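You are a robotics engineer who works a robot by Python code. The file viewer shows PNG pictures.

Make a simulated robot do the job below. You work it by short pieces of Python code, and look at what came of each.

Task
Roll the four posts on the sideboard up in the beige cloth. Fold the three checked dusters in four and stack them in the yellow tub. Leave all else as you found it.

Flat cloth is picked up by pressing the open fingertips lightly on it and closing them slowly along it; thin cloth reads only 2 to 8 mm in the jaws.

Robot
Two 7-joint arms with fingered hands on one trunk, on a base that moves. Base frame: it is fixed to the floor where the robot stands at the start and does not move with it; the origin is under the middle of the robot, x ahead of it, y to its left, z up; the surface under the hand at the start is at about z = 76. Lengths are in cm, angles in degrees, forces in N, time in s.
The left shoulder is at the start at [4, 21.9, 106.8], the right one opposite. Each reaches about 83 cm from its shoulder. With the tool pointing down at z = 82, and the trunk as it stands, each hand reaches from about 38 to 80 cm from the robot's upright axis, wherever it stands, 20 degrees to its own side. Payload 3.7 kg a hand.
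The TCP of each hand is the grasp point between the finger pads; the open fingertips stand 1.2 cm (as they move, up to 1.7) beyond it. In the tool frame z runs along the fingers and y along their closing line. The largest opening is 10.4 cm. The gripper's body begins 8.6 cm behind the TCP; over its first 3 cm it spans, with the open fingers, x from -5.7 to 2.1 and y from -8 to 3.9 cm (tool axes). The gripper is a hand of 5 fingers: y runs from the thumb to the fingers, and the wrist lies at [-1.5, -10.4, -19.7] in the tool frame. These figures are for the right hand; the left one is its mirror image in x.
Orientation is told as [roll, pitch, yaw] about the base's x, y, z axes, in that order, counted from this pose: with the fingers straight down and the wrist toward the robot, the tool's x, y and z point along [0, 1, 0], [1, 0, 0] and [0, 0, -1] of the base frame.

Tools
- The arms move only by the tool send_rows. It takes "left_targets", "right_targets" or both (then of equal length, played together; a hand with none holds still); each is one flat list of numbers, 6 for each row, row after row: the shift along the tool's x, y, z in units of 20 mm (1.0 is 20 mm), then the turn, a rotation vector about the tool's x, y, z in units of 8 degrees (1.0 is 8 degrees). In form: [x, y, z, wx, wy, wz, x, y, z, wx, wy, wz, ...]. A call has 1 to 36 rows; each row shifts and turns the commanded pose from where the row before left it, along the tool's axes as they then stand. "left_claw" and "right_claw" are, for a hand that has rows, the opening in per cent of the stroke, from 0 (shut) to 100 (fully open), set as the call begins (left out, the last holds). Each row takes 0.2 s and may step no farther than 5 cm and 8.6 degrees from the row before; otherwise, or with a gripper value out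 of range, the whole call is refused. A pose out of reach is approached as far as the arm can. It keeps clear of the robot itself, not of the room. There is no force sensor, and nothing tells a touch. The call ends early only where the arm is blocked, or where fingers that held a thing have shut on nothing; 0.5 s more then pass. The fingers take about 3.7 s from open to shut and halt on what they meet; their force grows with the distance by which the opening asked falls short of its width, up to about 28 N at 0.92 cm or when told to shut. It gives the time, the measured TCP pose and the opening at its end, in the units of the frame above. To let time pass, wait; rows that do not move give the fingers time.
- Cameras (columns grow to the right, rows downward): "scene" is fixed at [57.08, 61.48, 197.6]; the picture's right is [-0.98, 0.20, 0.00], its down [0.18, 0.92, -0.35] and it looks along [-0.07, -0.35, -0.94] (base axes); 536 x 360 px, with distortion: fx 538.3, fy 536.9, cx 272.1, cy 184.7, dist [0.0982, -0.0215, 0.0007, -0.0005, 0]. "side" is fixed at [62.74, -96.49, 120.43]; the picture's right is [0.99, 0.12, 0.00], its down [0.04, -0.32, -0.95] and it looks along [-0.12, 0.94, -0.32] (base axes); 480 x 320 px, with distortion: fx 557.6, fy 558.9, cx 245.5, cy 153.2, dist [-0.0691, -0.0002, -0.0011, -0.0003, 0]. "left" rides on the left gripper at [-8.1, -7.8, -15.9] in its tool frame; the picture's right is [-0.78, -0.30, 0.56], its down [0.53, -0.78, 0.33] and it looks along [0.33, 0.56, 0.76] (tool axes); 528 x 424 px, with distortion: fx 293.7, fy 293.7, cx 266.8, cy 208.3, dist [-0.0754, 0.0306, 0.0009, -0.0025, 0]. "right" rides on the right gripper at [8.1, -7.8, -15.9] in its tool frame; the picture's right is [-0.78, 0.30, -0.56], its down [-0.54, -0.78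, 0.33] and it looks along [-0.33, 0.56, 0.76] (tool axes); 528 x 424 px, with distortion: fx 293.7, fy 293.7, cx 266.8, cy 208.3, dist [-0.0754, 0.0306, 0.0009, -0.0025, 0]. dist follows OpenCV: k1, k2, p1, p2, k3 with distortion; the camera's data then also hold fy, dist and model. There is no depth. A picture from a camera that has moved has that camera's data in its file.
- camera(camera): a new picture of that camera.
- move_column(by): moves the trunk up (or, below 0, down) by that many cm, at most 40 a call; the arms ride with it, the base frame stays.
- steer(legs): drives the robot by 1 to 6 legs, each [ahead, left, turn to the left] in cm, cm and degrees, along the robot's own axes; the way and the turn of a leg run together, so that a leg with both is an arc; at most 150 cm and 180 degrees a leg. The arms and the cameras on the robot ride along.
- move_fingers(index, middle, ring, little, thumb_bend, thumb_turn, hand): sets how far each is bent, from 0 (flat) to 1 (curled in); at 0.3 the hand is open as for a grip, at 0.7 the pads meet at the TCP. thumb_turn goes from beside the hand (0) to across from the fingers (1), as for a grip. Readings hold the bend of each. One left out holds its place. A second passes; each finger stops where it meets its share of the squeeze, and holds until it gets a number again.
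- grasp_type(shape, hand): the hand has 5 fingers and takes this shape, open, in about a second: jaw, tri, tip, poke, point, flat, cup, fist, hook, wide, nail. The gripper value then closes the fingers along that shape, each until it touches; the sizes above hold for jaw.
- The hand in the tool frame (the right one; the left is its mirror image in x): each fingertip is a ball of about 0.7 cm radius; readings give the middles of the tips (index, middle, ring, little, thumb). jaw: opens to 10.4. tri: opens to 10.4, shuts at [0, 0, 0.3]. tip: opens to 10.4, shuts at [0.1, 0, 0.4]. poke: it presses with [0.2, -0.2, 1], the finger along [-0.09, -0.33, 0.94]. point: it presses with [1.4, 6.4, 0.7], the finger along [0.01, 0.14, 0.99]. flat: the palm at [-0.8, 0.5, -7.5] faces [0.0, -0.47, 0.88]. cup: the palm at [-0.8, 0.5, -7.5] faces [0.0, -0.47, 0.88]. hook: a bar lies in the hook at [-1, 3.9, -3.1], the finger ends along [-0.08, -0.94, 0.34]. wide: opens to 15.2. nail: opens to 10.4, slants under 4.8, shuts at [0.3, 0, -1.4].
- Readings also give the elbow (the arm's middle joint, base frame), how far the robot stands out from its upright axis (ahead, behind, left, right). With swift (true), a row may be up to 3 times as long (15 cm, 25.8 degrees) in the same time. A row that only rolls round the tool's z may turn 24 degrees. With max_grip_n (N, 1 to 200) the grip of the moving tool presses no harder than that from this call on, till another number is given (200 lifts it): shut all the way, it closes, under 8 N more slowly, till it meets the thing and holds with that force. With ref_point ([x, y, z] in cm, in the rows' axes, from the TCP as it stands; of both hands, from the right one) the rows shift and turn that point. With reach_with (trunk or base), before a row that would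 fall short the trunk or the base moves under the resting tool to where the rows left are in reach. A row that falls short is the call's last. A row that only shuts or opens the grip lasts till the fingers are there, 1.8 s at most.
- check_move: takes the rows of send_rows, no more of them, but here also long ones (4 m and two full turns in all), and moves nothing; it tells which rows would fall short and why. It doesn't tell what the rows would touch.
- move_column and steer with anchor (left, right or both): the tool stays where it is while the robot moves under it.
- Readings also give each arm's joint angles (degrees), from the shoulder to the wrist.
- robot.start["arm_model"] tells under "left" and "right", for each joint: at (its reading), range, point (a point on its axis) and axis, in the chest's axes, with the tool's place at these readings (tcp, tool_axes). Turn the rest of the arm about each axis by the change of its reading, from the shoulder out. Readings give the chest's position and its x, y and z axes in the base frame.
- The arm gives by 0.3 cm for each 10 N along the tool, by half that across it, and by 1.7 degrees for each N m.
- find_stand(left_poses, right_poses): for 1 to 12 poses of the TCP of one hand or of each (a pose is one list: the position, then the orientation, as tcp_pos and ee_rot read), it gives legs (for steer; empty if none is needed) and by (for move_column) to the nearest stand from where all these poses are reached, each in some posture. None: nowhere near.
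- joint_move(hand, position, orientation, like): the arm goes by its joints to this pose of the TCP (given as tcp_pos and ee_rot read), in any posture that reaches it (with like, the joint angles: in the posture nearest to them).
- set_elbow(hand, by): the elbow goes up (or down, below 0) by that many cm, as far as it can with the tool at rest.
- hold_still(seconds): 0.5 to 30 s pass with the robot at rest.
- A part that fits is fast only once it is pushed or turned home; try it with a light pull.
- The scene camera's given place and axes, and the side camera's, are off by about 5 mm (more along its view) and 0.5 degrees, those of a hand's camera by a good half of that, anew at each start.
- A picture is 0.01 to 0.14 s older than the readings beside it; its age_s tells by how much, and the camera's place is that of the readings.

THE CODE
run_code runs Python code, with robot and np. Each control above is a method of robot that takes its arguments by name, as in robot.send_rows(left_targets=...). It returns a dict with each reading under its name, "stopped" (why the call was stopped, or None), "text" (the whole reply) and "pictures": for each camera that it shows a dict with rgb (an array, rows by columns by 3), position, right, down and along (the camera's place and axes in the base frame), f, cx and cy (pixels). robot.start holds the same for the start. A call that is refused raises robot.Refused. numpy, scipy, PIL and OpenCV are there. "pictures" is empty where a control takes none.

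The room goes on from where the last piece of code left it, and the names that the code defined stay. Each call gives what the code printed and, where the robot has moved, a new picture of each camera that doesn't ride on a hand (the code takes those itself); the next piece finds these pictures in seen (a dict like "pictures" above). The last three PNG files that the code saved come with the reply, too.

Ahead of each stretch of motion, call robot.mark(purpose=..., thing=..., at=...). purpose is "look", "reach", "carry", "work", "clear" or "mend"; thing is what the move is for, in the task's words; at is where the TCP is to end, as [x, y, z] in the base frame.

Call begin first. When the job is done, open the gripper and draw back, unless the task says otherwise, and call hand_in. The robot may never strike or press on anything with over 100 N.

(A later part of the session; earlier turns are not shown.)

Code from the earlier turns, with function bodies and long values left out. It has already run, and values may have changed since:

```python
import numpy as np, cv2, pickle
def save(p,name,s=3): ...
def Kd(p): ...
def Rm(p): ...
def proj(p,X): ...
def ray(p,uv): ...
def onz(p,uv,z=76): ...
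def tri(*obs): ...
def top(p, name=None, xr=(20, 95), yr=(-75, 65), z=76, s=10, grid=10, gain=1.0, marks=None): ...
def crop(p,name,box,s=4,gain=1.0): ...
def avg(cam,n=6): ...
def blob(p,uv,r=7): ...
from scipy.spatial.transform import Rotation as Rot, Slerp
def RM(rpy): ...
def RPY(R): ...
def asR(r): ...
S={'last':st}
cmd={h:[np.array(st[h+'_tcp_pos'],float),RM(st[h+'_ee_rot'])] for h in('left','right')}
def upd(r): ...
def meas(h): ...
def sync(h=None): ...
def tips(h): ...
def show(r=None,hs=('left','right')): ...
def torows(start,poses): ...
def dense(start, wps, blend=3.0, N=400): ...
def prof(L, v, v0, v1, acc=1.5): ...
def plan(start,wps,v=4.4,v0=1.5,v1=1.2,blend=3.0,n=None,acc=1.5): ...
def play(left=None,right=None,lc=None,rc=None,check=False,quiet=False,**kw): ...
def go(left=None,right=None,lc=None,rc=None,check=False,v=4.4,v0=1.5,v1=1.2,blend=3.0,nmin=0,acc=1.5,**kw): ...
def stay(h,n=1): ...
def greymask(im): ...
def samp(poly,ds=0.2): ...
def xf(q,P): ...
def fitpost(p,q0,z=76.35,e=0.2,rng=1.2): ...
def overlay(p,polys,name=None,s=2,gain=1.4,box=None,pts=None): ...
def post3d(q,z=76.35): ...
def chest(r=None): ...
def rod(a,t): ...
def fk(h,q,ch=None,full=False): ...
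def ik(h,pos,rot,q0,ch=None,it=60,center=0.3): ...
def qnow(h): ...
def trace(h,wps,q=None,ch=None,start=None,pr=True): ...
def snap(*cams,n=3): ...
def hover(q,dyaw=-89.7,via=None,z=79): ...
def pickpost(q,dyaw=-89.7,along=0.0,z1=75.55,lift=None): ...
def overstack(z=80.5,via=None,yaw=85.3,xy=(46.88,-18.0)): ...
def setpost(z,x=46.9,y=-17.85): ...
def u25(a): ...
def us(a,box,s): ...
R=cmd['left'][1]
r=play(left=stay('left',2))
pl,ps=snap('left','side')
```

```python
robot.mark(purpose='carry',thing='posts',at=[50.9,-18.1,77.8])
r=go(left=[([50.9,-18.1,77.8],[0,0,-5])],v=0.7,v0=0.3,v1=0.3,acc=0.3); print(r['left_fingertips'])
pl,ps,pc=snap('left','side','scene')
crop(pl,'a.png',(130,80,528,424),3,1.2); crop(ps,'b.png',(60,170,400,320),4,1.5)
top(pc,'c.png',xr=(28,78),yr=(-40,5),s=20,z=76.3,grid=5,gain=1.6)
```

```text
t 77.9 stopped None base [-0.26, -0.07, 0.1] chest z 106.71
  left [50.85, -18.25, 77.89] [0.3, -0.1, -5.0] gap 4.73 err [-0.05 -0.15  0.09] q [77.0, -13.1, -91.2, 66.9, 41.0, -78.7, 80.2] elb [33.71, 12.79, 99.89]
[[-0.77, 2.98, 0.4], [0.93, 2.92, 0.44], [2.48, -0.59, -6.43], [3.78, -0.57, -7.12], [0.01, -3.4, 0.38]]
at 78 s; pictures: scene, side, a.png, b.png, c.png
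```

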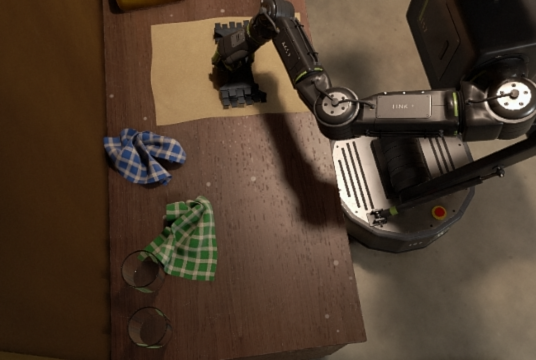

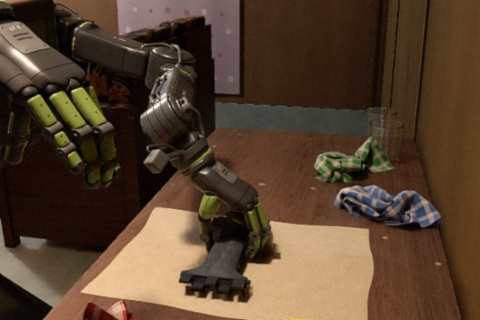

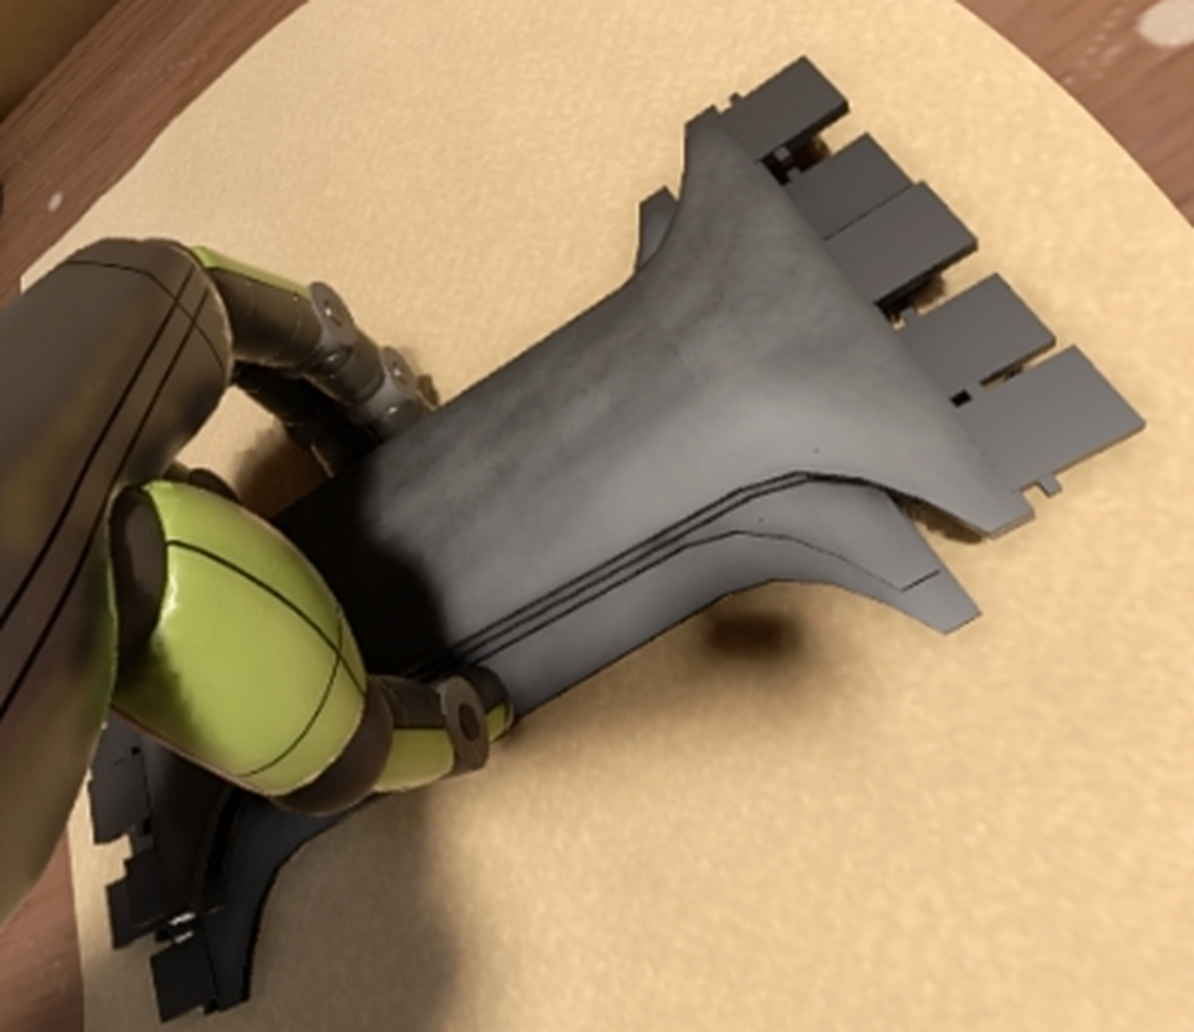

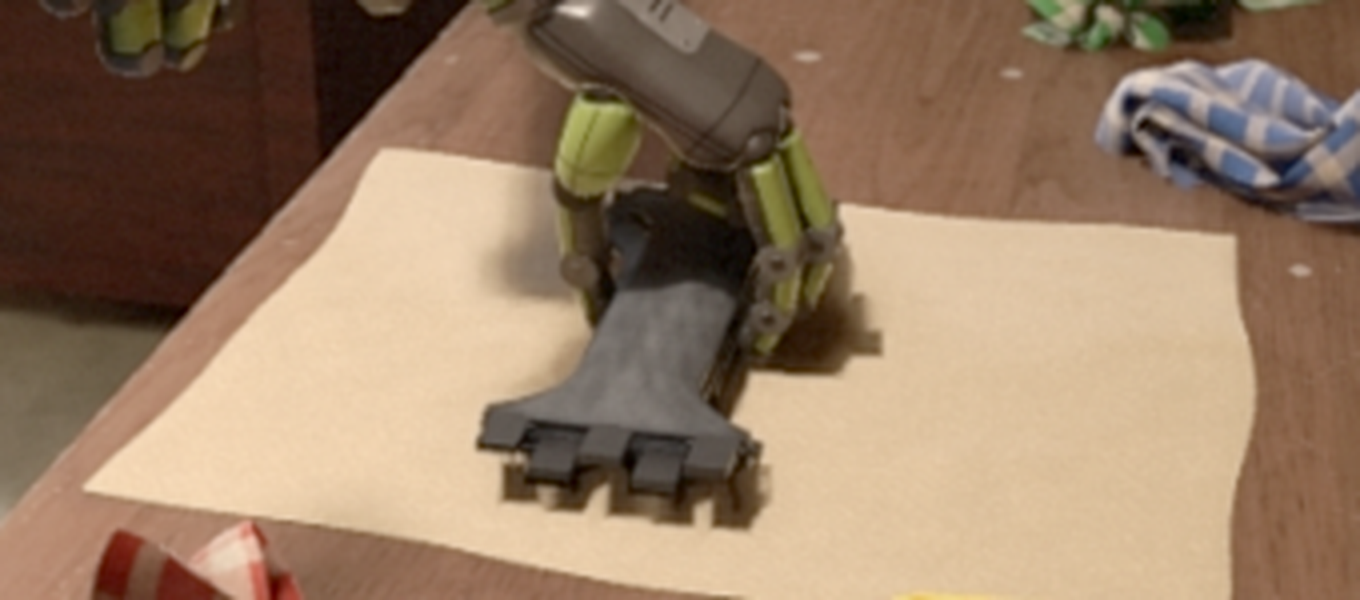

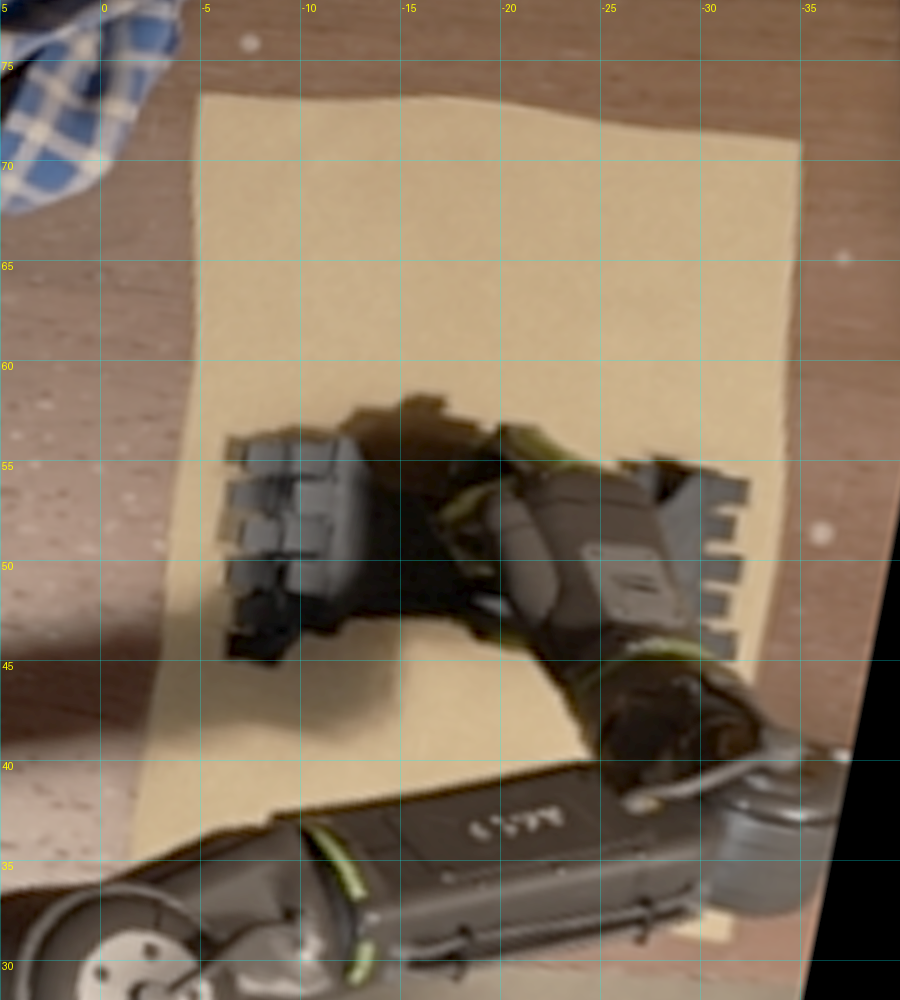

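```python
bx=(130,80)
a=onz(pl,us((980,613),bx,3),76.65); b=onz(pl,us((248,1000),bx,3),76.65)
c=onz(pl,us((940,572),bx,3),77.3); d=onz(pl,us((1033,517),bx,3),78.0); e=onz(pl,us((1030,505),bx,3),78.7)
print(a,b,c,d,e,np.degrees(np.arctan2(*(b-a)[1::-1])), fitpost(pl,[50.8,-18.6,-95],z=78.7))
robot.mark(purpose='mend',thing='posts',at=[49.6,-18.0,77.85])
r=go(left=[([49.6,-18.0,77.85],[0,0,-4.3])],v=0.5,v0=0.3,v1=0.3,acc=0.3)
pl,ps=snap('left','side')
crop(pl,'a.png',(130,80,528,424),3,1.2); crop(ps,'b.png',(150,160,290,310),8,1.7)
```

```text
[ 44.32381113 -26.45556556  76.65      ] [44.78471301 -9.16239899 76.65      ] [ 45.07042723 -26.34872302  77.3       ] [ 44.91486985 -27.89367828  78.        ] [ 44.95561452 -27.88137539  78.7       ] 88.47329970748277 (array([ 50.71, -19.01, -95.93]), np.float64(0.132))
t 79.0 stopped None base [-0.26, -0.07, 0.1] chest z 106.71
  left [49.53, -18.15, 77.92] [-0.1, 0.0, -4.5] gap 4.7 err [-0.07 -0.15  0.07] q [76.6, -12.1, -91.1, 70.6, 40.3, -80.8, 82.8] elb [33.7, 13.3, 99.61]
at 79 s; pictures: scene, side, a.png, b.png
```

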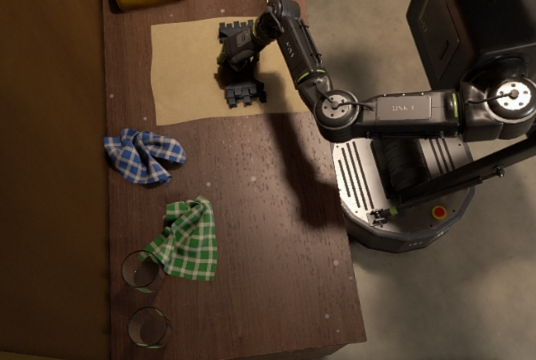

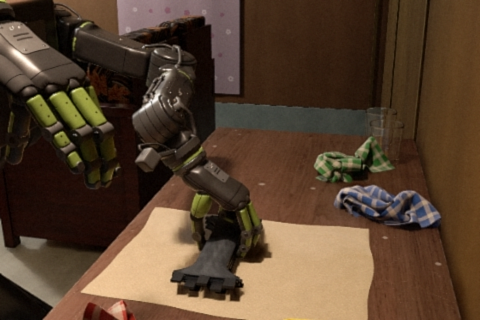

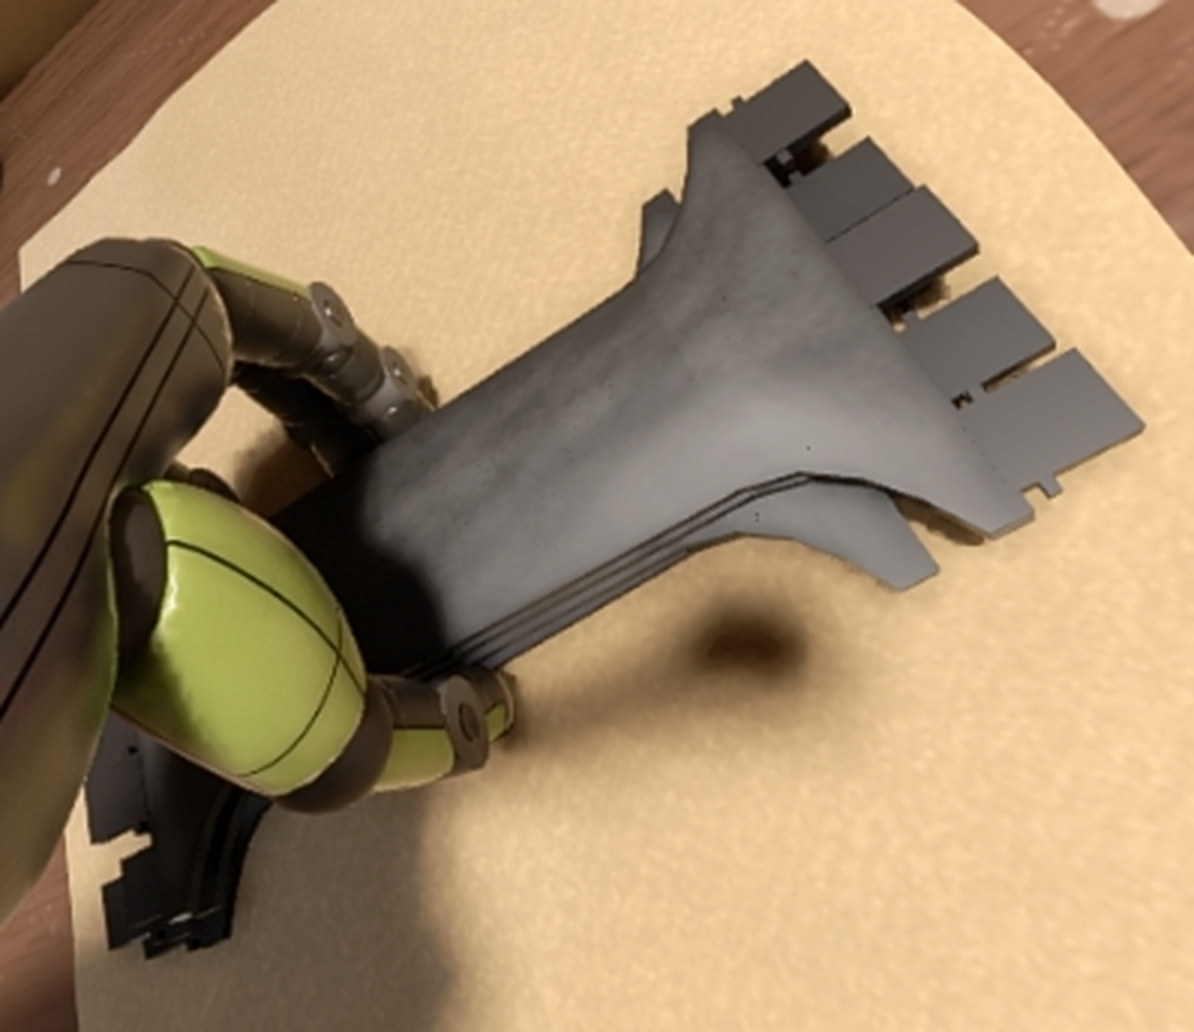

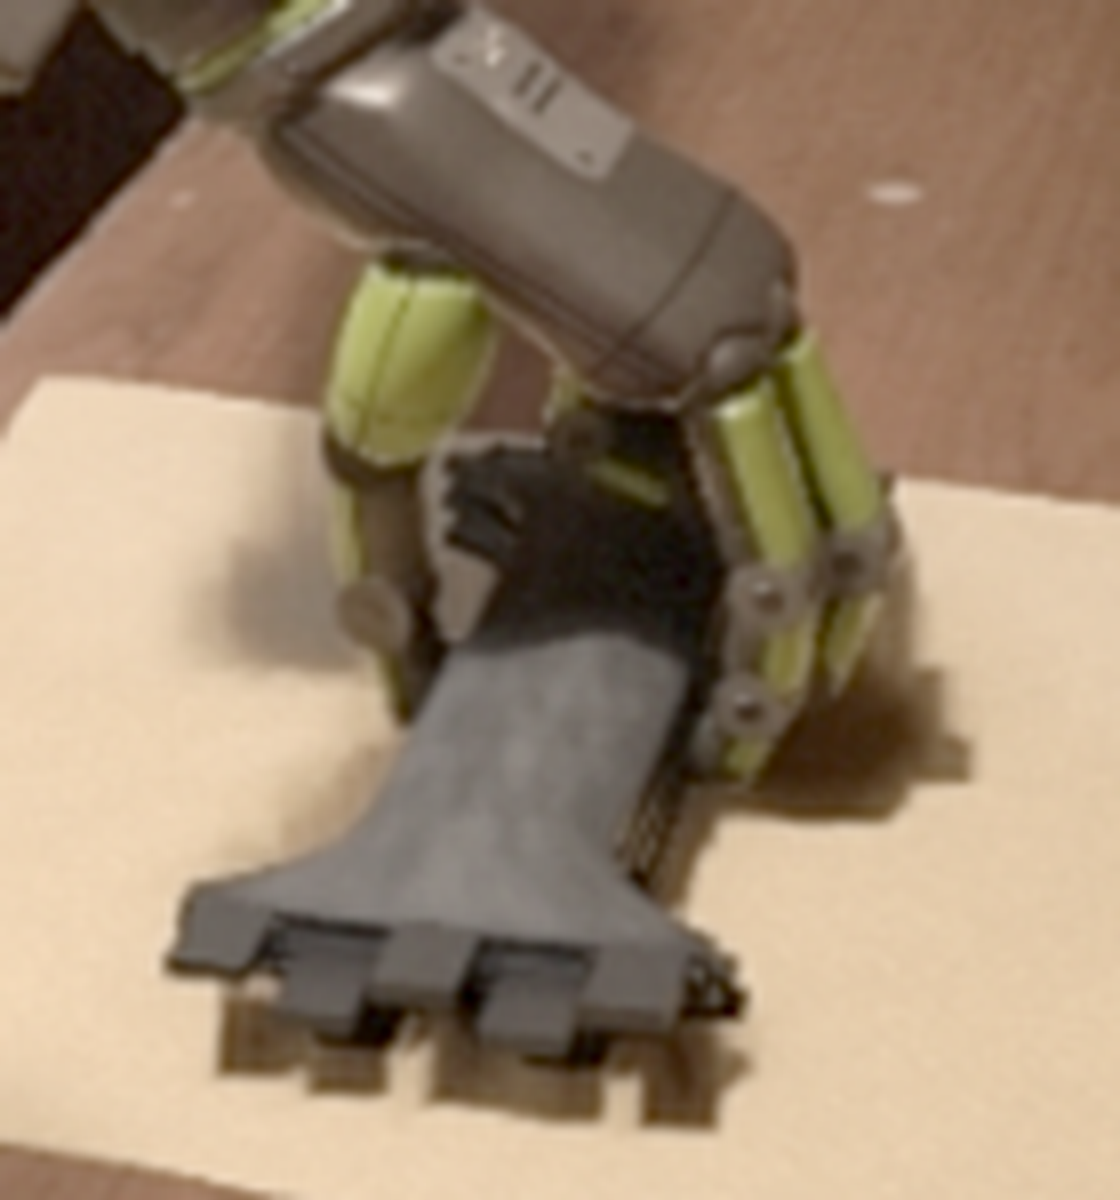

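```python
c0,C0=chest()
def chat(x,y,yaw=0,dz=0): return (np.array([x,y,106.7+dz]),Rot.from_euler('z',yaw,degrees=True).as_matrix())
wl=[([35.5,-4.5,82],[0,0,-5]),([35.5,-4.5,77.5],[0,0,-5]),([44,-5,88],[0,0,-5]),([54,-6,80],[0,0,-5]),([71.5,-8,77.5],[0,0,-5]),([58,-7,93],[0,0,-5]),([42,-6,78],[0,0,-5])]
wr=[([33,-28.7,82],[0,0,-5]),([33,-28.7,77.5],[0,0,-5]),([42,-29.5,88],[0,0,-5]),([52,-30.3,80],[0,0,-5]),([69.3,-32,77.5],[0,0,-5]),([56,-31,93],[0,0,-5]),([40,-29.5,78],[0,0,-5])]
for ch in (chat(0,0),chat(-1.5,-14,-4)):
    trace('left',wl,ch=ch); trace('right',wr,ch=ch); print()
print(robot.check_move(left_targets=torows(cmd['left'],[(np.array(p,float),RM(r)) for p,r in wl]),right_targets=torows(cmd['right'],[(np.array(p,float),RM(r)) for p,r in wr]))['text'])
print(robot.find_stand(left_poses=[list(p)+list(r) for p,r in wl],right_poses=[list(p)+list(r) for p,r in wr])['text'])
```

```text
left [35.5 -4.5 82. ] [ 0.  0. -5.] q [  94.    9. -104.  123.   52.  -91.  114.] err 0.0 elb [ 35.  25. 109.] wr [ 25.  -2. 102.]
left [35.5 -4.5 77.5] [ 0.  0. -5.] q [  83.    9. -104.  121.   41.  -93.  111.] err 0.0 elb [ 35.  25. 103.] wr [25. -2. 97.]
left [44 -5 88] [ 0.  0. -5.] q [100.  12. -98. 109.  60. -84.  96.] err 0.0 elb [ 35.  26. 112.] wr [ 34.  -3. 108.]
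left [54 -6 80] [ 0.  0. -5.] q [ 80.   8. -90.  85.  44. -77.  77.] err 0.0 elb [ 35.  24. 101.] wr [ 44.  -4. 100.]
left [71.5 -8.  77.5] [ 0.  0. -5.] q [ 78. -17. -84.  16.  54. -48.  39.] err 3.9 elb [ 33.  11. 101.] wr [58. -3. 96.]
left [58 -7 93] [ 0.  0. -5.] q [ 95.   4. -87.  72.  61. -79.  66.] err 0.0 elb [ 35.  22. 110.] wr [ 48.  -5. 113.]
left [42 -6 78] [ 0.  0. -5.] q [ 81.  10. -98. 109.  41. -88.  98.] err 0.0 elb [ 35.  25. 101.] wr [32. -4. 98.]
right [ 33.  -28.7  82. ] [ 0.  0. -5.] q [  47.   89.  -61.  143. -139.   70. -106.] err 5.0 elb [  6. -54. 106.] wr [ 25. -31. 101.]
right [ 33.  -28.7  77.5] [ 0.  0. -5.] q [  37.   85.  -63.  143. -151.   67. -102.] err 2.1 elb [  7. -54. 104.] wr [ 23. -30.  97.]
right [ 42.  -29.5  88. ] [ 0.  0. -5.] q [  72.   77.  -68.  131. -122.   77. -119.] err 0.0 elb [ 13. -52. 105.] wr [ 31. -30. 108.]
right [ 52.  -30.3  80. ] [ 0.  0. -5.] q [  78.   64.  -88.  108. -129.   61. -121.] err 0.0 elb [ 19. -50. 104.] wr [ 41. -31. 100.]
right [ 69.3 -32.   77.5] [ 0.  0. -5.] q [  84.   35.  -99.   51. -105.   44. -149.] err 0.0 elb [ 31. -39. 103.] wr [ 59. -33.  97.]
right [ 56 -31  93] [ 0.  0. -5.] q [ 100.   59.  -93.   98. -110.   69. -132.] err 0.0 elb [ 21. -48. 110.] wr [ 45. -32. 113.]
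right [ 40.  -29.5  78. ] [ 0.  0. -5.] q [  63.   78.  -82.  132. -142.   65. -109.] err 0.0 elb [ 12. -53. 103.] wr [ 29. -30.  98.]

left [35.5 -4.5 82. ] [ 0.  0. -5.] q [ 82.  45. -96. 142.  41. -91.  96.] err 0.0 elb [ 29.  27. 104.] wr [ 25.  -2. 102.]
left [35.5 -4.5 77.5] [ 0.  0. -5.] q [ 69.  46. -93. 139.  30. -91.  93.] err 0.0 elb [27. 27. 98.] wr [25. -2. 97.]
left [44 -5 88] [ 0.  0. -5.] q [ 92.  44. -91. 125.  55. -84.  82.] err 0.0 elb [ 29.  26. 108.] wr [ 34.  -3. 108.]
left [54 -6 80] [ 0.  0. -5.] q [ 76.  36. -84. 101.  44. -74.  68.] err 0.0 elb [ 31.  23. 100.] wr [ 44.  -4. 100.]
left [71.5 -8.  77.5] [ 0.  0. -5.] q [ 76.   6. -72.  33.  51. -53.  30.] err 0.0 elb [ 35.   7. 100.] wr [61. -6. 97.]
left [58 -7 93] [ 0.  0. -5.] q [ 92.  31. -82.  90.  61. -79.  59.] err 0.0 elb [ 33.  20. 108.] wr [ 48.  -5. 113.]
left [42 -6 78] [ 0.  0. -5.] q [ 72.  42. -89. 126.  35. -85.  85.] err 0.0 elb [29. 26. 99.] wr [32. -4. 98.]
right [ 33.  -28.7  82. ] [ 0.  0. -5.] q [  93.   43. -107.  143. -137.   88.  -74.] err 0.0 elb [ 24. -58. 108.] wr [ 22. -29. 102.]
right [ 33.  -28.7  77.5] [ 0.  0. -5.] q [  84.   42. -110.  140. -147.   88.  -74.] err 0.0 elb [ 24. -58. 104.] wr [ 22. -29.  97.]
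right [ 42.  -29.5  88. ] [ 0.  0. -5.] q [ 102.   43. -101.  126. -122.   80.  -91.] err 0.0 elb [ 23. -58. 111.] wr [ 31. -30. 108.]
right [ 52.  -30.3  80. ] [ 0.  0. -5.] q [  89.   36. -102.  102. -130.   67. -101.] err 0.0 elb [ 26. -55. 106.] wr [ 41. -31. 100.]
right [ 69.3 -32.   77.5] [ 0.  0. -5.] q [  84.   11. -101.   39. -108.   47. -140.] err 0.0 elb [ 32. -42. 103.] wr [ 59. -33.  97.]
right [ 56 -31  93] [ 0.  0. -5.] q [ 104.   33.  -99.   92. -111.   70. -115.] err 0.0 elb [ 26. -54. 113.] wr [ 45. -32. 113.]
right [ 40.  -29.5  78. ] [ 0.  0. -5.] q [  85.   43. -104.  127. -142.   79.  -85.] err 0.0 elb [ 24. -58. 104.] wr [ 29. -30.  98.]

left hand would fall short: row 5 (row 5: joint 2 at its end (1 is at the shoulder); short by 3.1 cm and 0.0 degrees; another posture of the arm reaches the last pose; with reach_with the robot looks for a place from which the rows are in reach)
right hand would fall short: row 1, 2 (row 1: joint 4 at its end (1 is at the shoulder); short by 7.0 cm and 3.0 degrees; another posture of the arm reaches the last pose; with reach_with the robot looks for a place from which the rows are in reach)
left fingertips at the last pose, as now bent (base frame): [[44.9, -7.1, 77.7], [44.9, -5.4, 77.7], [41.7, -3.6, 84.6], [41.7, -2.3, 85.1], [38.6, -5.8, 77.8]]
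right fingertips at the last pose, as now bent (base frame): [[45.7, -29.5, 77.8], [45.7, -31.2, 77.7], [45.5, -32.9, 78.1], [45.2, -34.4, 80.0], [34.0, -29.1, 77.9]]
legs: None
by: None
at 79 s; pictures: scene, side
```

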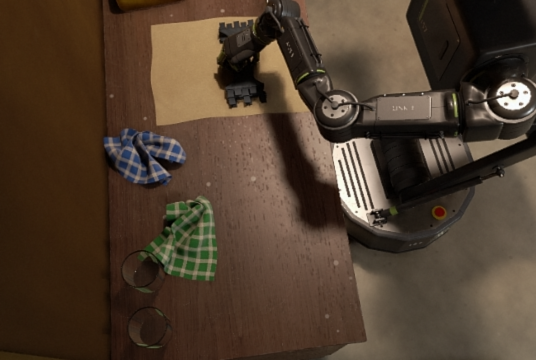

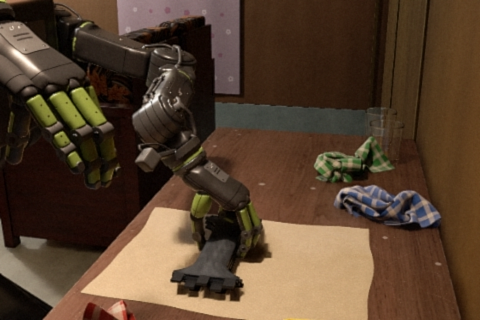

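```python
robot.mark(purpose='clear',thing='posts',at=[49.6,-18,82])
R=cmd['left'][1]
r=play(left=[(np.array([49.6,-18.0,z]),R) for z in(77.9,78.0,78.3,79.3,81,82.5)],lc=60,max_grip_n=200)
robot.mark(purpose='reach',thing='beige cloth',at=[35.5,-4.5,77.5])
r=upd(robot.grasp_type(shape='tri',hand='right'))
wl=[([45,-12,85],[0,0,-10]),([38,-4.5,84],[0,0,-20])]; wr=[([41,-40,96],[0,0,-3]),([41,-31,87],[0,0,10])]
c=go(left=wl,right=wr,check=True)
if 'every row' in c['text']:
    r=go(left=wl,right=wr,lc=32,rc=32,blend=5)
    r=upd(robot.steer(legs=[[-1.4,-15,-4]],anchor='both')); print(r['text']); show()
```

```text
t 81.2 stopped None base [-0.26, -0.07, 0.1] chest z 106.65
  left [49.58, -18.09, 82.65] [-0.2, 0.0, -4.5] gap 6.34 err [-0.02 -0.09  0.15] q [81.5, -11.7, -88.0, 72.9, 44.4, -84.5, 81.5] elb [34.3, 13.51, 102.31]
every row is in reach
left fingertips at the last pose, as now bent (base frame): [[41.2, -6.7, 83.6], [41.8, -5.0, 83.7], [38.1, -2.0, 89.7], [38.4, -0.9, 90.3], [34.3, -3.2, 83.8]]
right fingertips at the last pose, as now bent (base frame): [[46.5, -29.2, 86.8], [46.9, -31.0, 86.7], [40.5, -33.7, 92.4], [40.7, -34.9, 92.8], [35.1, -32.1, 86.9]]
t 84.2 stopped None base [-0.26, -0.07, 0.1] chest z 106.7
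  left [37.89, -4.62, 84.12] [-0.1, -0.1, -20.1] gap 3.41 err [-0.11 -0.12  0.12] q [80.8, 16.9, -87.7, 123.2, 45.4, -90.9, 84.0] elb [34.5, 29.2, 101.89]
  right [40.96, -31.09, 87.08] [0.0, -0.2, 10.1] gap 3.34 err [-0.04 -0.09  0.08] q [62.7, 84.8, -61.1, 130.0, -113.5, 62.7, -140.5] elb [8.49, -53.29, 105.52]
time_s: 88.0
left_tcp_pos: [37.91, -4.35, 84.13]
left_ee_rot: [0.0, 0.1, -19.9]
left_finger_gap: 3.43
left_shape: tri
left_bend: [0.57, 0.57, 0.95, 0.96, 0.57, 1.0]
left_fingertips: [[-0.9, 2.4, 0.41], [0.91, 2.37, 0.47], [2.48, -0.7, -5.54], [3.57, -0.95, -6.1], [0.0, -2.39, 0.31]]
left_joint angles: [79.7, 53.8, -85.4, 137.8, 48.5, -78.4, 70.6]
left_elbow: [25.21, 29.69, 103.21]
right_tcp_pos: [40.95, -30.83, 87.05]
right_ee_rot: [0.2, -0.1, 9.9]
right_finger_gap: 3.34
right_shape: tri
right_bend: [0.57, 0.57, 0.95, 0.96, 0.58, 1.0]
right_fingertips: [[0.92, 2.38, 0.34], [-0.94, 2.32, 0.38], [-2.54, -0.63, -5.47], [-3.67, -0.76, -6.24], [0.07, -2.49, 0.27]]
right_joint angles: [70.5, 48.1, -67.2, 128.2, -127.9, 85.7, -119.9]
right_elbow: [20.5, -60.79, 99.89]
trunk travel left (down, up): [-30.4, 16.7]
robot x, y, heading: [-1.66, -14.99, -3.8]
stands out: [50.0, 40.0, 53.0, 51.0]
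chest position: [-1.78, -14.82, 106.65]
chest axes: [[0.9977, -0.0679, -0.0014], [0.0679, 0.9977, -0.0004], [0.0014, 0.0003, 1.0]]
t 88.0 stopped None base [-1.66, -14.99, -3.8] chest z 106.65
  left [37.91, -4.35, 84.13] [0.0, 0.1, -19.9] gap 3.43 err [-0.09  0.15  0.13] q [79.7, 53.8, -85.4, 137.8, 48.5, -78.4, 70.6] elb [25.21, 29.69, 103.21]
  right [40.95, -30.83, 87.05] [0.2, -0.1, 9.9] gap 3.34 err [-0.05  0.17  0.05] q [70.5, 48.1, -67.2, 128.2, -127.9, 85.7, -119.9] elb [20.5, -60.79, 99.89]
at 88 s; pictures: scene, side
```

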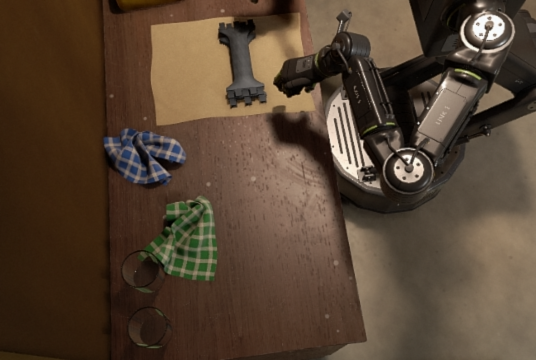

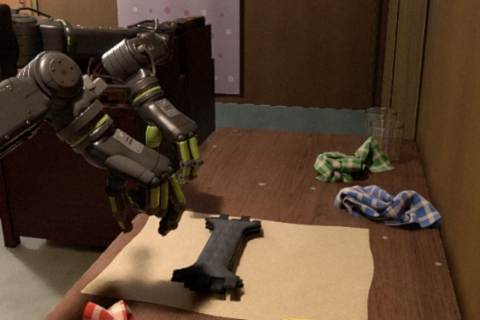

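```python
sync()
wl=[([36.4,-4.8,80],[0,0,-20])]; wr=[([34,-28.6,80],[0,0,10])]
c=go(left=[([36.4,-4.8,77.3],[0,0,-20])],right=[([33.5,-28.6,77.3],[0,0,10])],check=True)
r=go(left=wl,right=wr,v=3)
pl,pr=snap('left','right')
def tp(h): return [t for t in tips(h)[[0,1,4]]]
top(pl,'a.png',xr=(27,57),yr=(-22,8),s=30,z=76.3,grid=2,marks=tp('left'))
top(pr,'b.png',xr=(25,55),yr=(-42,-12),s=30,z=76.3,grid=2,marks=tp('right'))
overlay(pr,[],'c.png',2.2,pts=tips('right')[[0,1,4]])
```

```text
every row is in reach
left fingertips at the last pose, as now bent (base frame): [[38.4, -6.5, 76.9], [39.0, -4.8, 76.9], [36.6, -2.3, 82.8], [36.8, -1.2, 83.5], [34.2, -4.1, 77.0]]
right fingertips at the last pose, as now bent (base frame): [[35.7, -27.4, 76.9], [36.0, -29.2, 76.9], [33.2, -31.3, 82.8], [33.3, -32.4, 83.5], [31.0, -29.1, 77.0]]
t 90.1 stopped None base [-1.65, -14.98, -3.8] chest z 106.65
  left [36.4, -4.8, 80.02] [0.1, 0.1, -19.8] gap 3.43 err [0.   0.   0.02] q [73.1, 52.9, -89.0, 138.8, 38.5, -77.7, 74.1] elb [25.01, 29.39, 100.68]
  right [34.06, -28.71, 79.95] [0.3, -0.2, 9.9] gap 3.36 err [ 0.06 -0.11 -0.05] q [59.6, 48.4, -75.6, 139.8, -145.2, 87.3, -108.5] elb [18.7, -60.68, 95.67]
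at 90 s; pictures: scene, side, a.png, b.png, c.png
```

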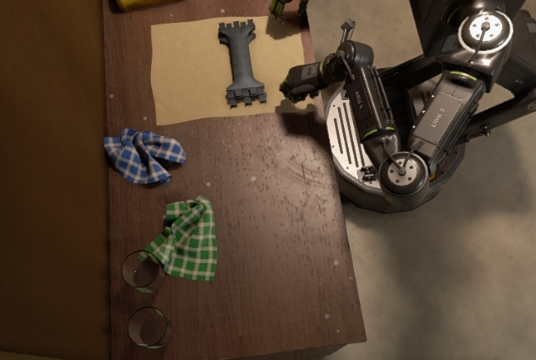

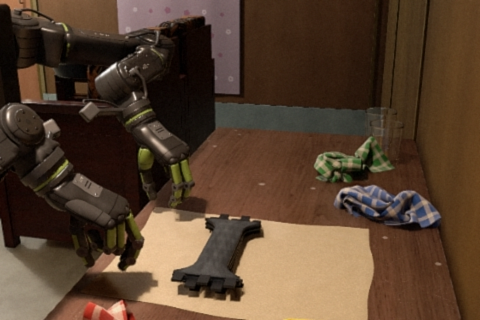

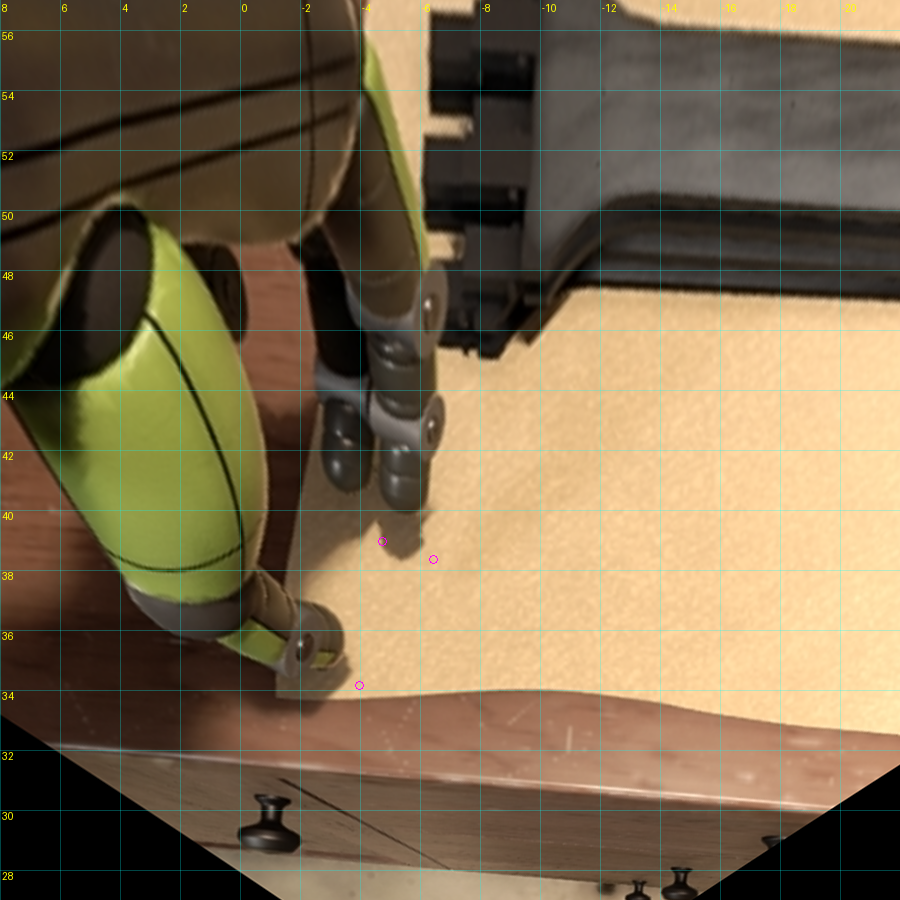

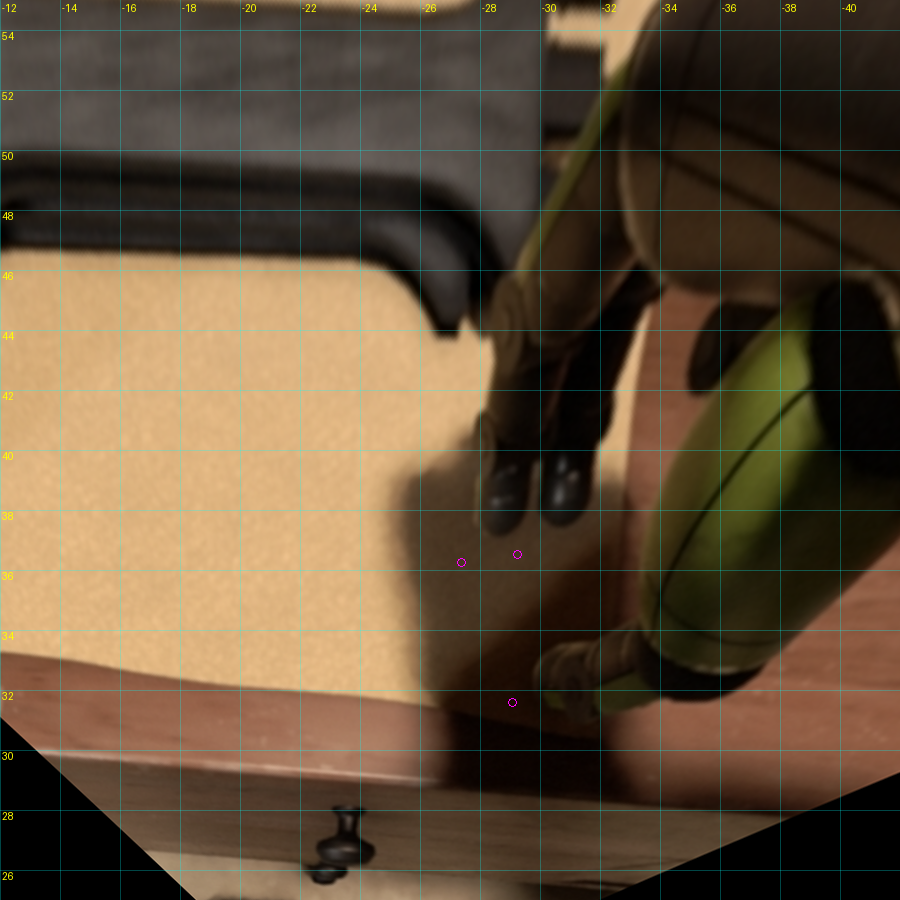

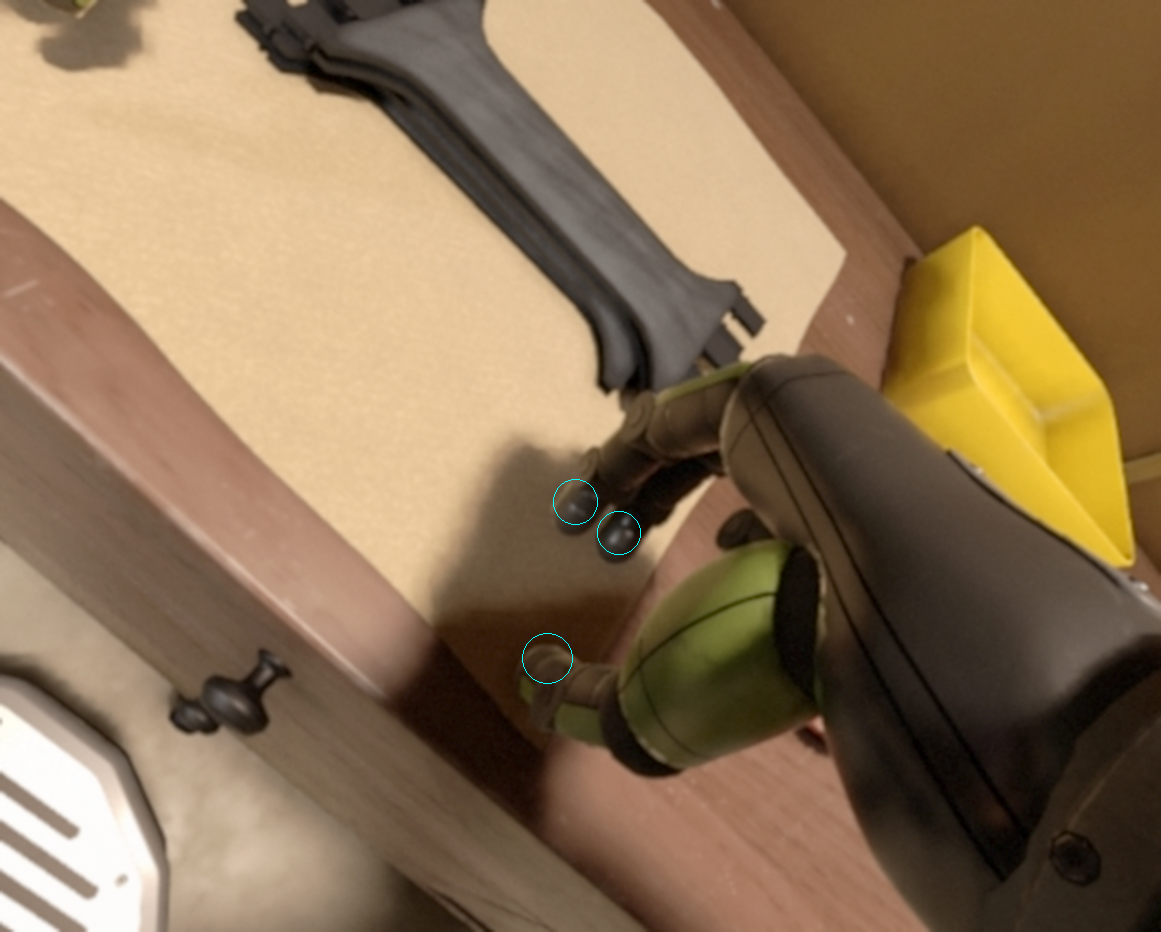

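```python
def rep(hs=('left','right')):
    r=S['last']
    for h in hs: print('   ',h,'tips',[r[h+'_fingertips'][i] for i in(0,1,4)],'world z',tips(h)[[0,1,4],2].round(2))
RL=RM([0,-1,-20]);RR=RM([0,-1,10])
r=play(left=[(np.array([36.5,-4.8,z]),RL) for z in(78.9,78.1,77.6,77.3)],right=[(np.array([34,-28.6,z]),RR) for z in(78.9,78.1,77.6,77.35)]); rep()
pl,pr,ps=snap('left','right','side')
overlay(pl,[],'a.png',5,box=(170,150,370,350),pts=tips('left')[[0,1,4]])
overlay(pr,[],'b.png',5,box=(170,150,370,350),pts=tips('right')[[0,1,4]])
overlay(ps,[],'c.png',7,box=(70,170,220,320),pts=np.r_[tips('right')[[0,1,4]],tips('left')[[0,1,4]]])
```

```text
t 91.2 stopped None base [-1.65, -14.98, -3.8] chest z 106.63
  left [36.52, -4.83, 77.48] [0.2, -0.9, -19.8] gap 3.43 err [ 0.02 -0.03  0.18] q [68.9, 52.7, -91.1, 137.4, 31.6, -75.6, 74.9] elb [24.6, 29.41, 99.19]
  right [33.95, -28.76, 77.34] [-0.1, -1.0, 10.0] gap 3.36 err [-0.05 -0.16 -0.01] q [56.1, 48.7, -78.6, 138.6, -151.7, 84.5, -108.1] elb [17.81, -60.8, 94.49]
    left tips [[-0.9, 2.4, 0.41], [0.91, 2.37, 0.47], [-0.07, -2.53, 0.31]] world z [77.1  77.05 77.13]
    right tips [[0.92, 2.38, 0.34], [-0.94, 2.32, 0.38], [0.07, -2.49, 0.27]] world z [77.04 77.   77.03]
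at 91 s; pictures: scene, side, a.png, b.png, c.png
```

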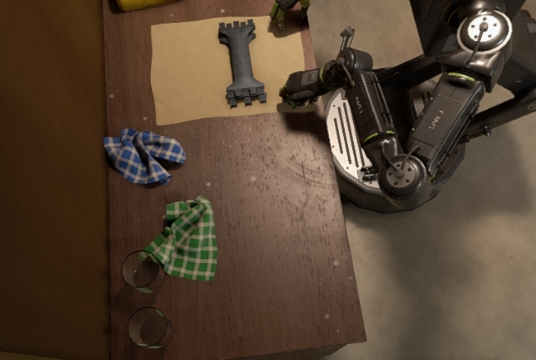

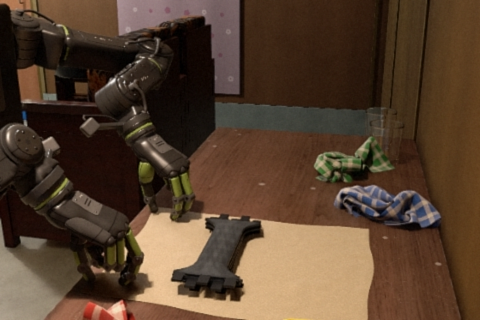

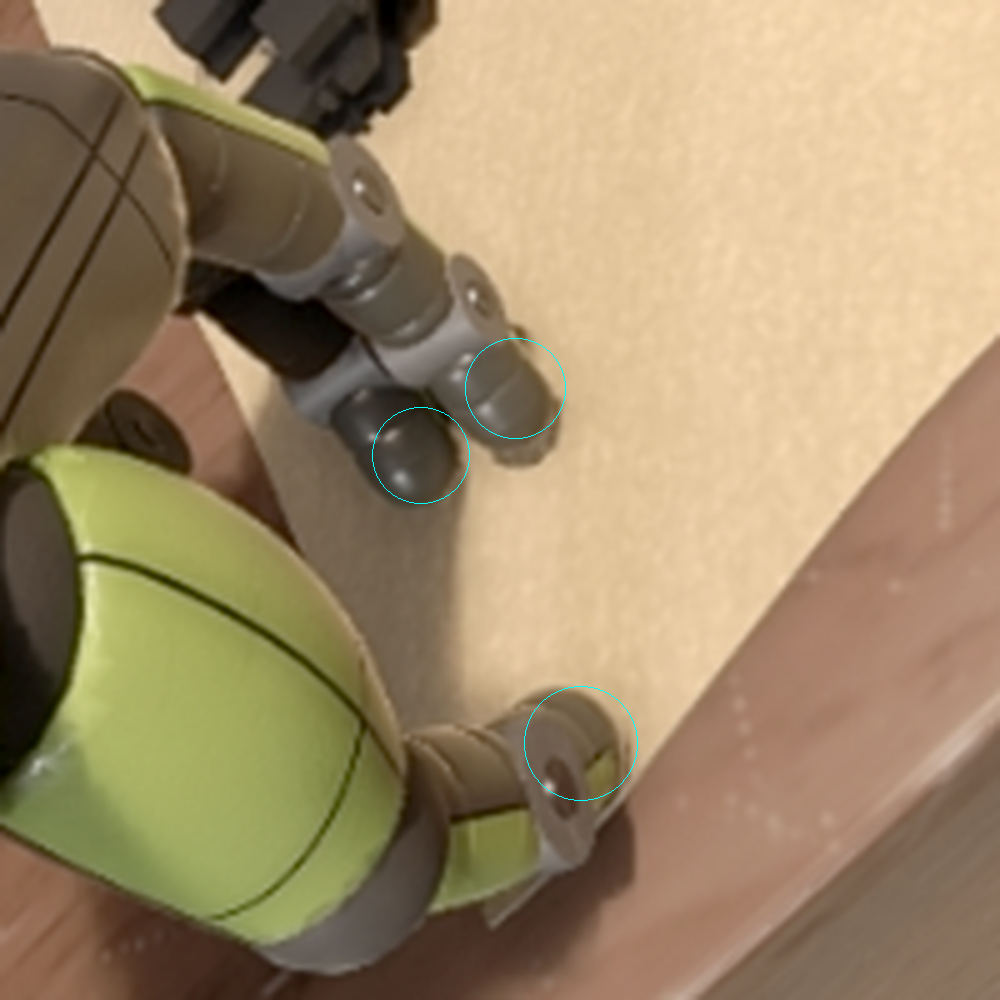

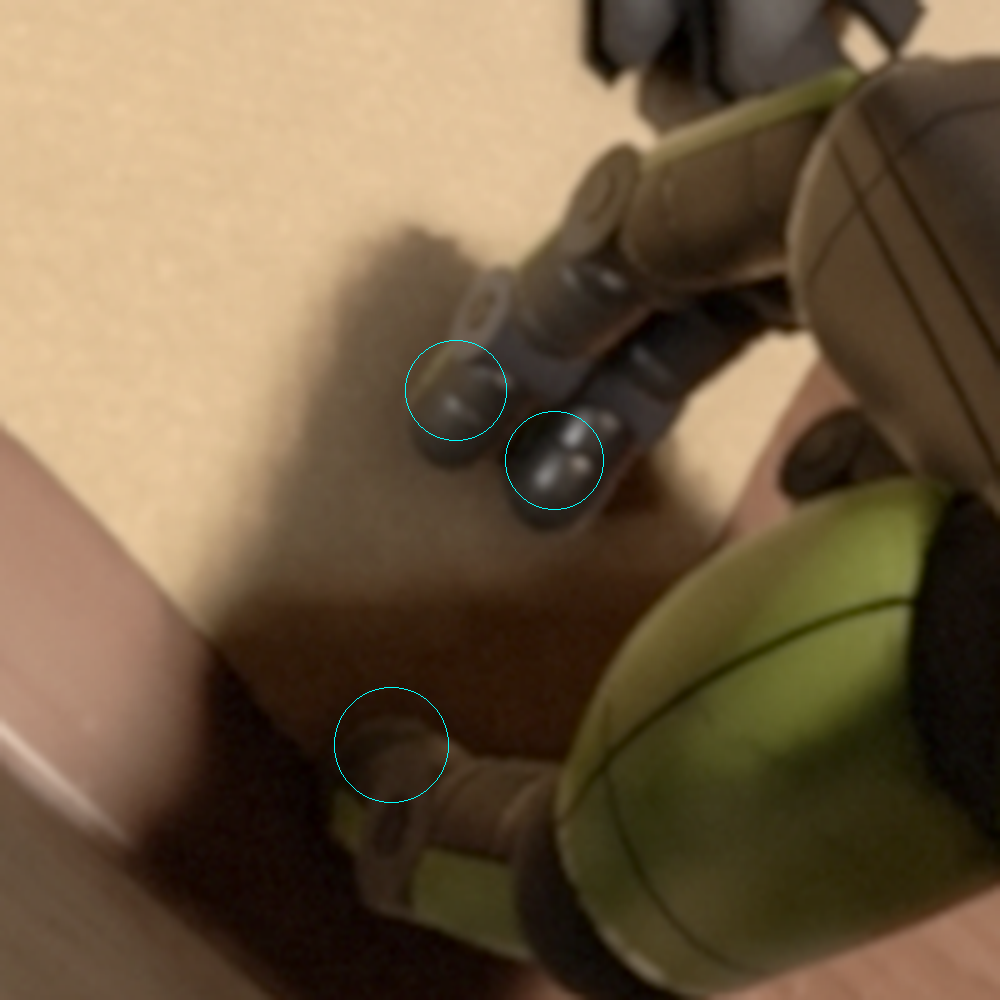

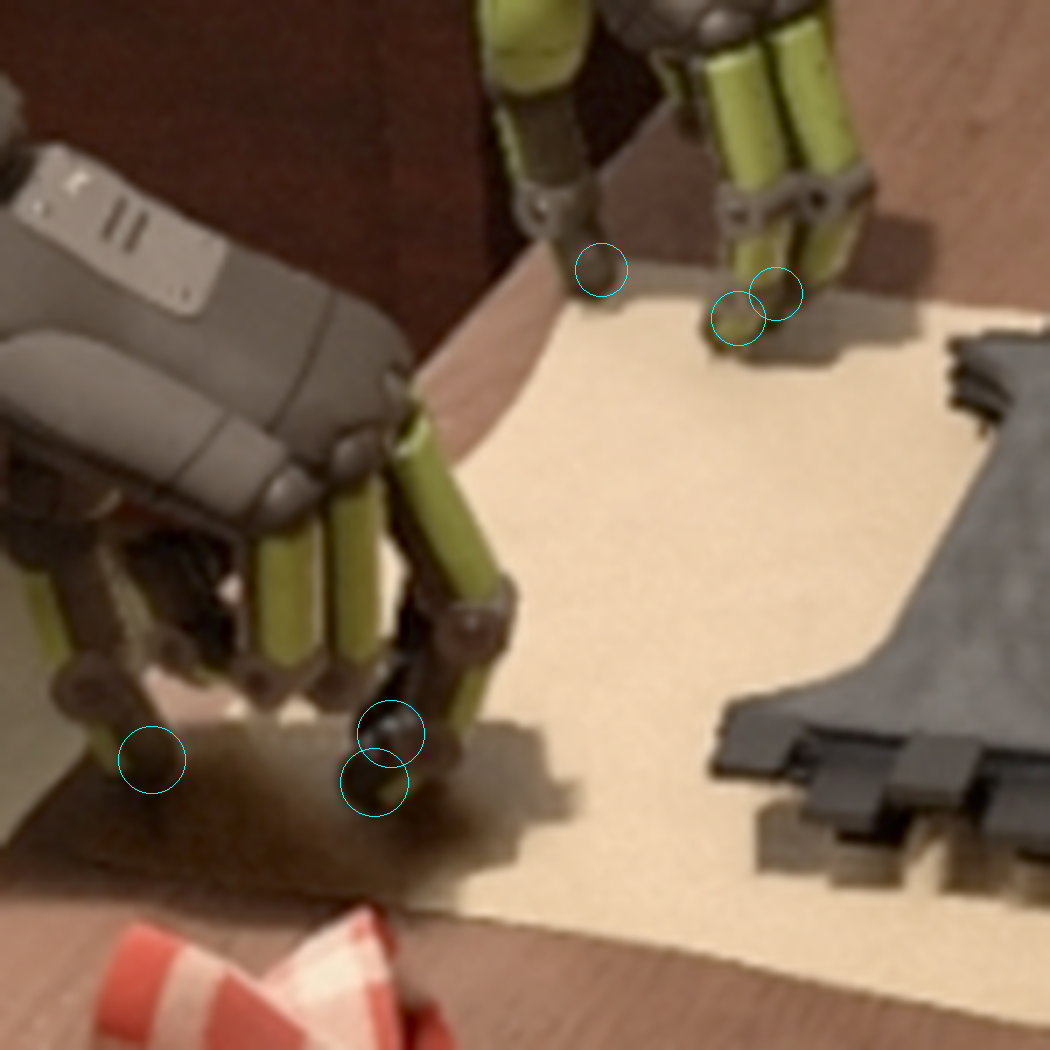

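```python
r=play(right=[(np.array([34,-28.6,77.0]),RR)]); rep(['right'])
e=r['right_tcp_pos'][2]-77.0
if e<0.06:
    r=play(right=[(np.array([34,-28.6,76.75]),RR)]); rep(['right'])
```

```text
t 91.9 stopped None base [-1.66, -14.98, -3.8] chest z 106.64
  right [33.96, -28.77, 77.22] [-0.1, -1.0, 10.0] gap 3.38 err [-0.04 -0.17  0.22] q [55.9, 48.7, -78.7, 138.4, -151.9, 84.3, -108.1] elb [17.81, -60.69, 94.52]
    right tips [[0.92, 2.38, 0.34], [-0.94, 2.32, 0.38], [0.07, -2.49, 0.27]] world z [76.92 76.88 76.91]
at 92 s; pictures: scene, side
```

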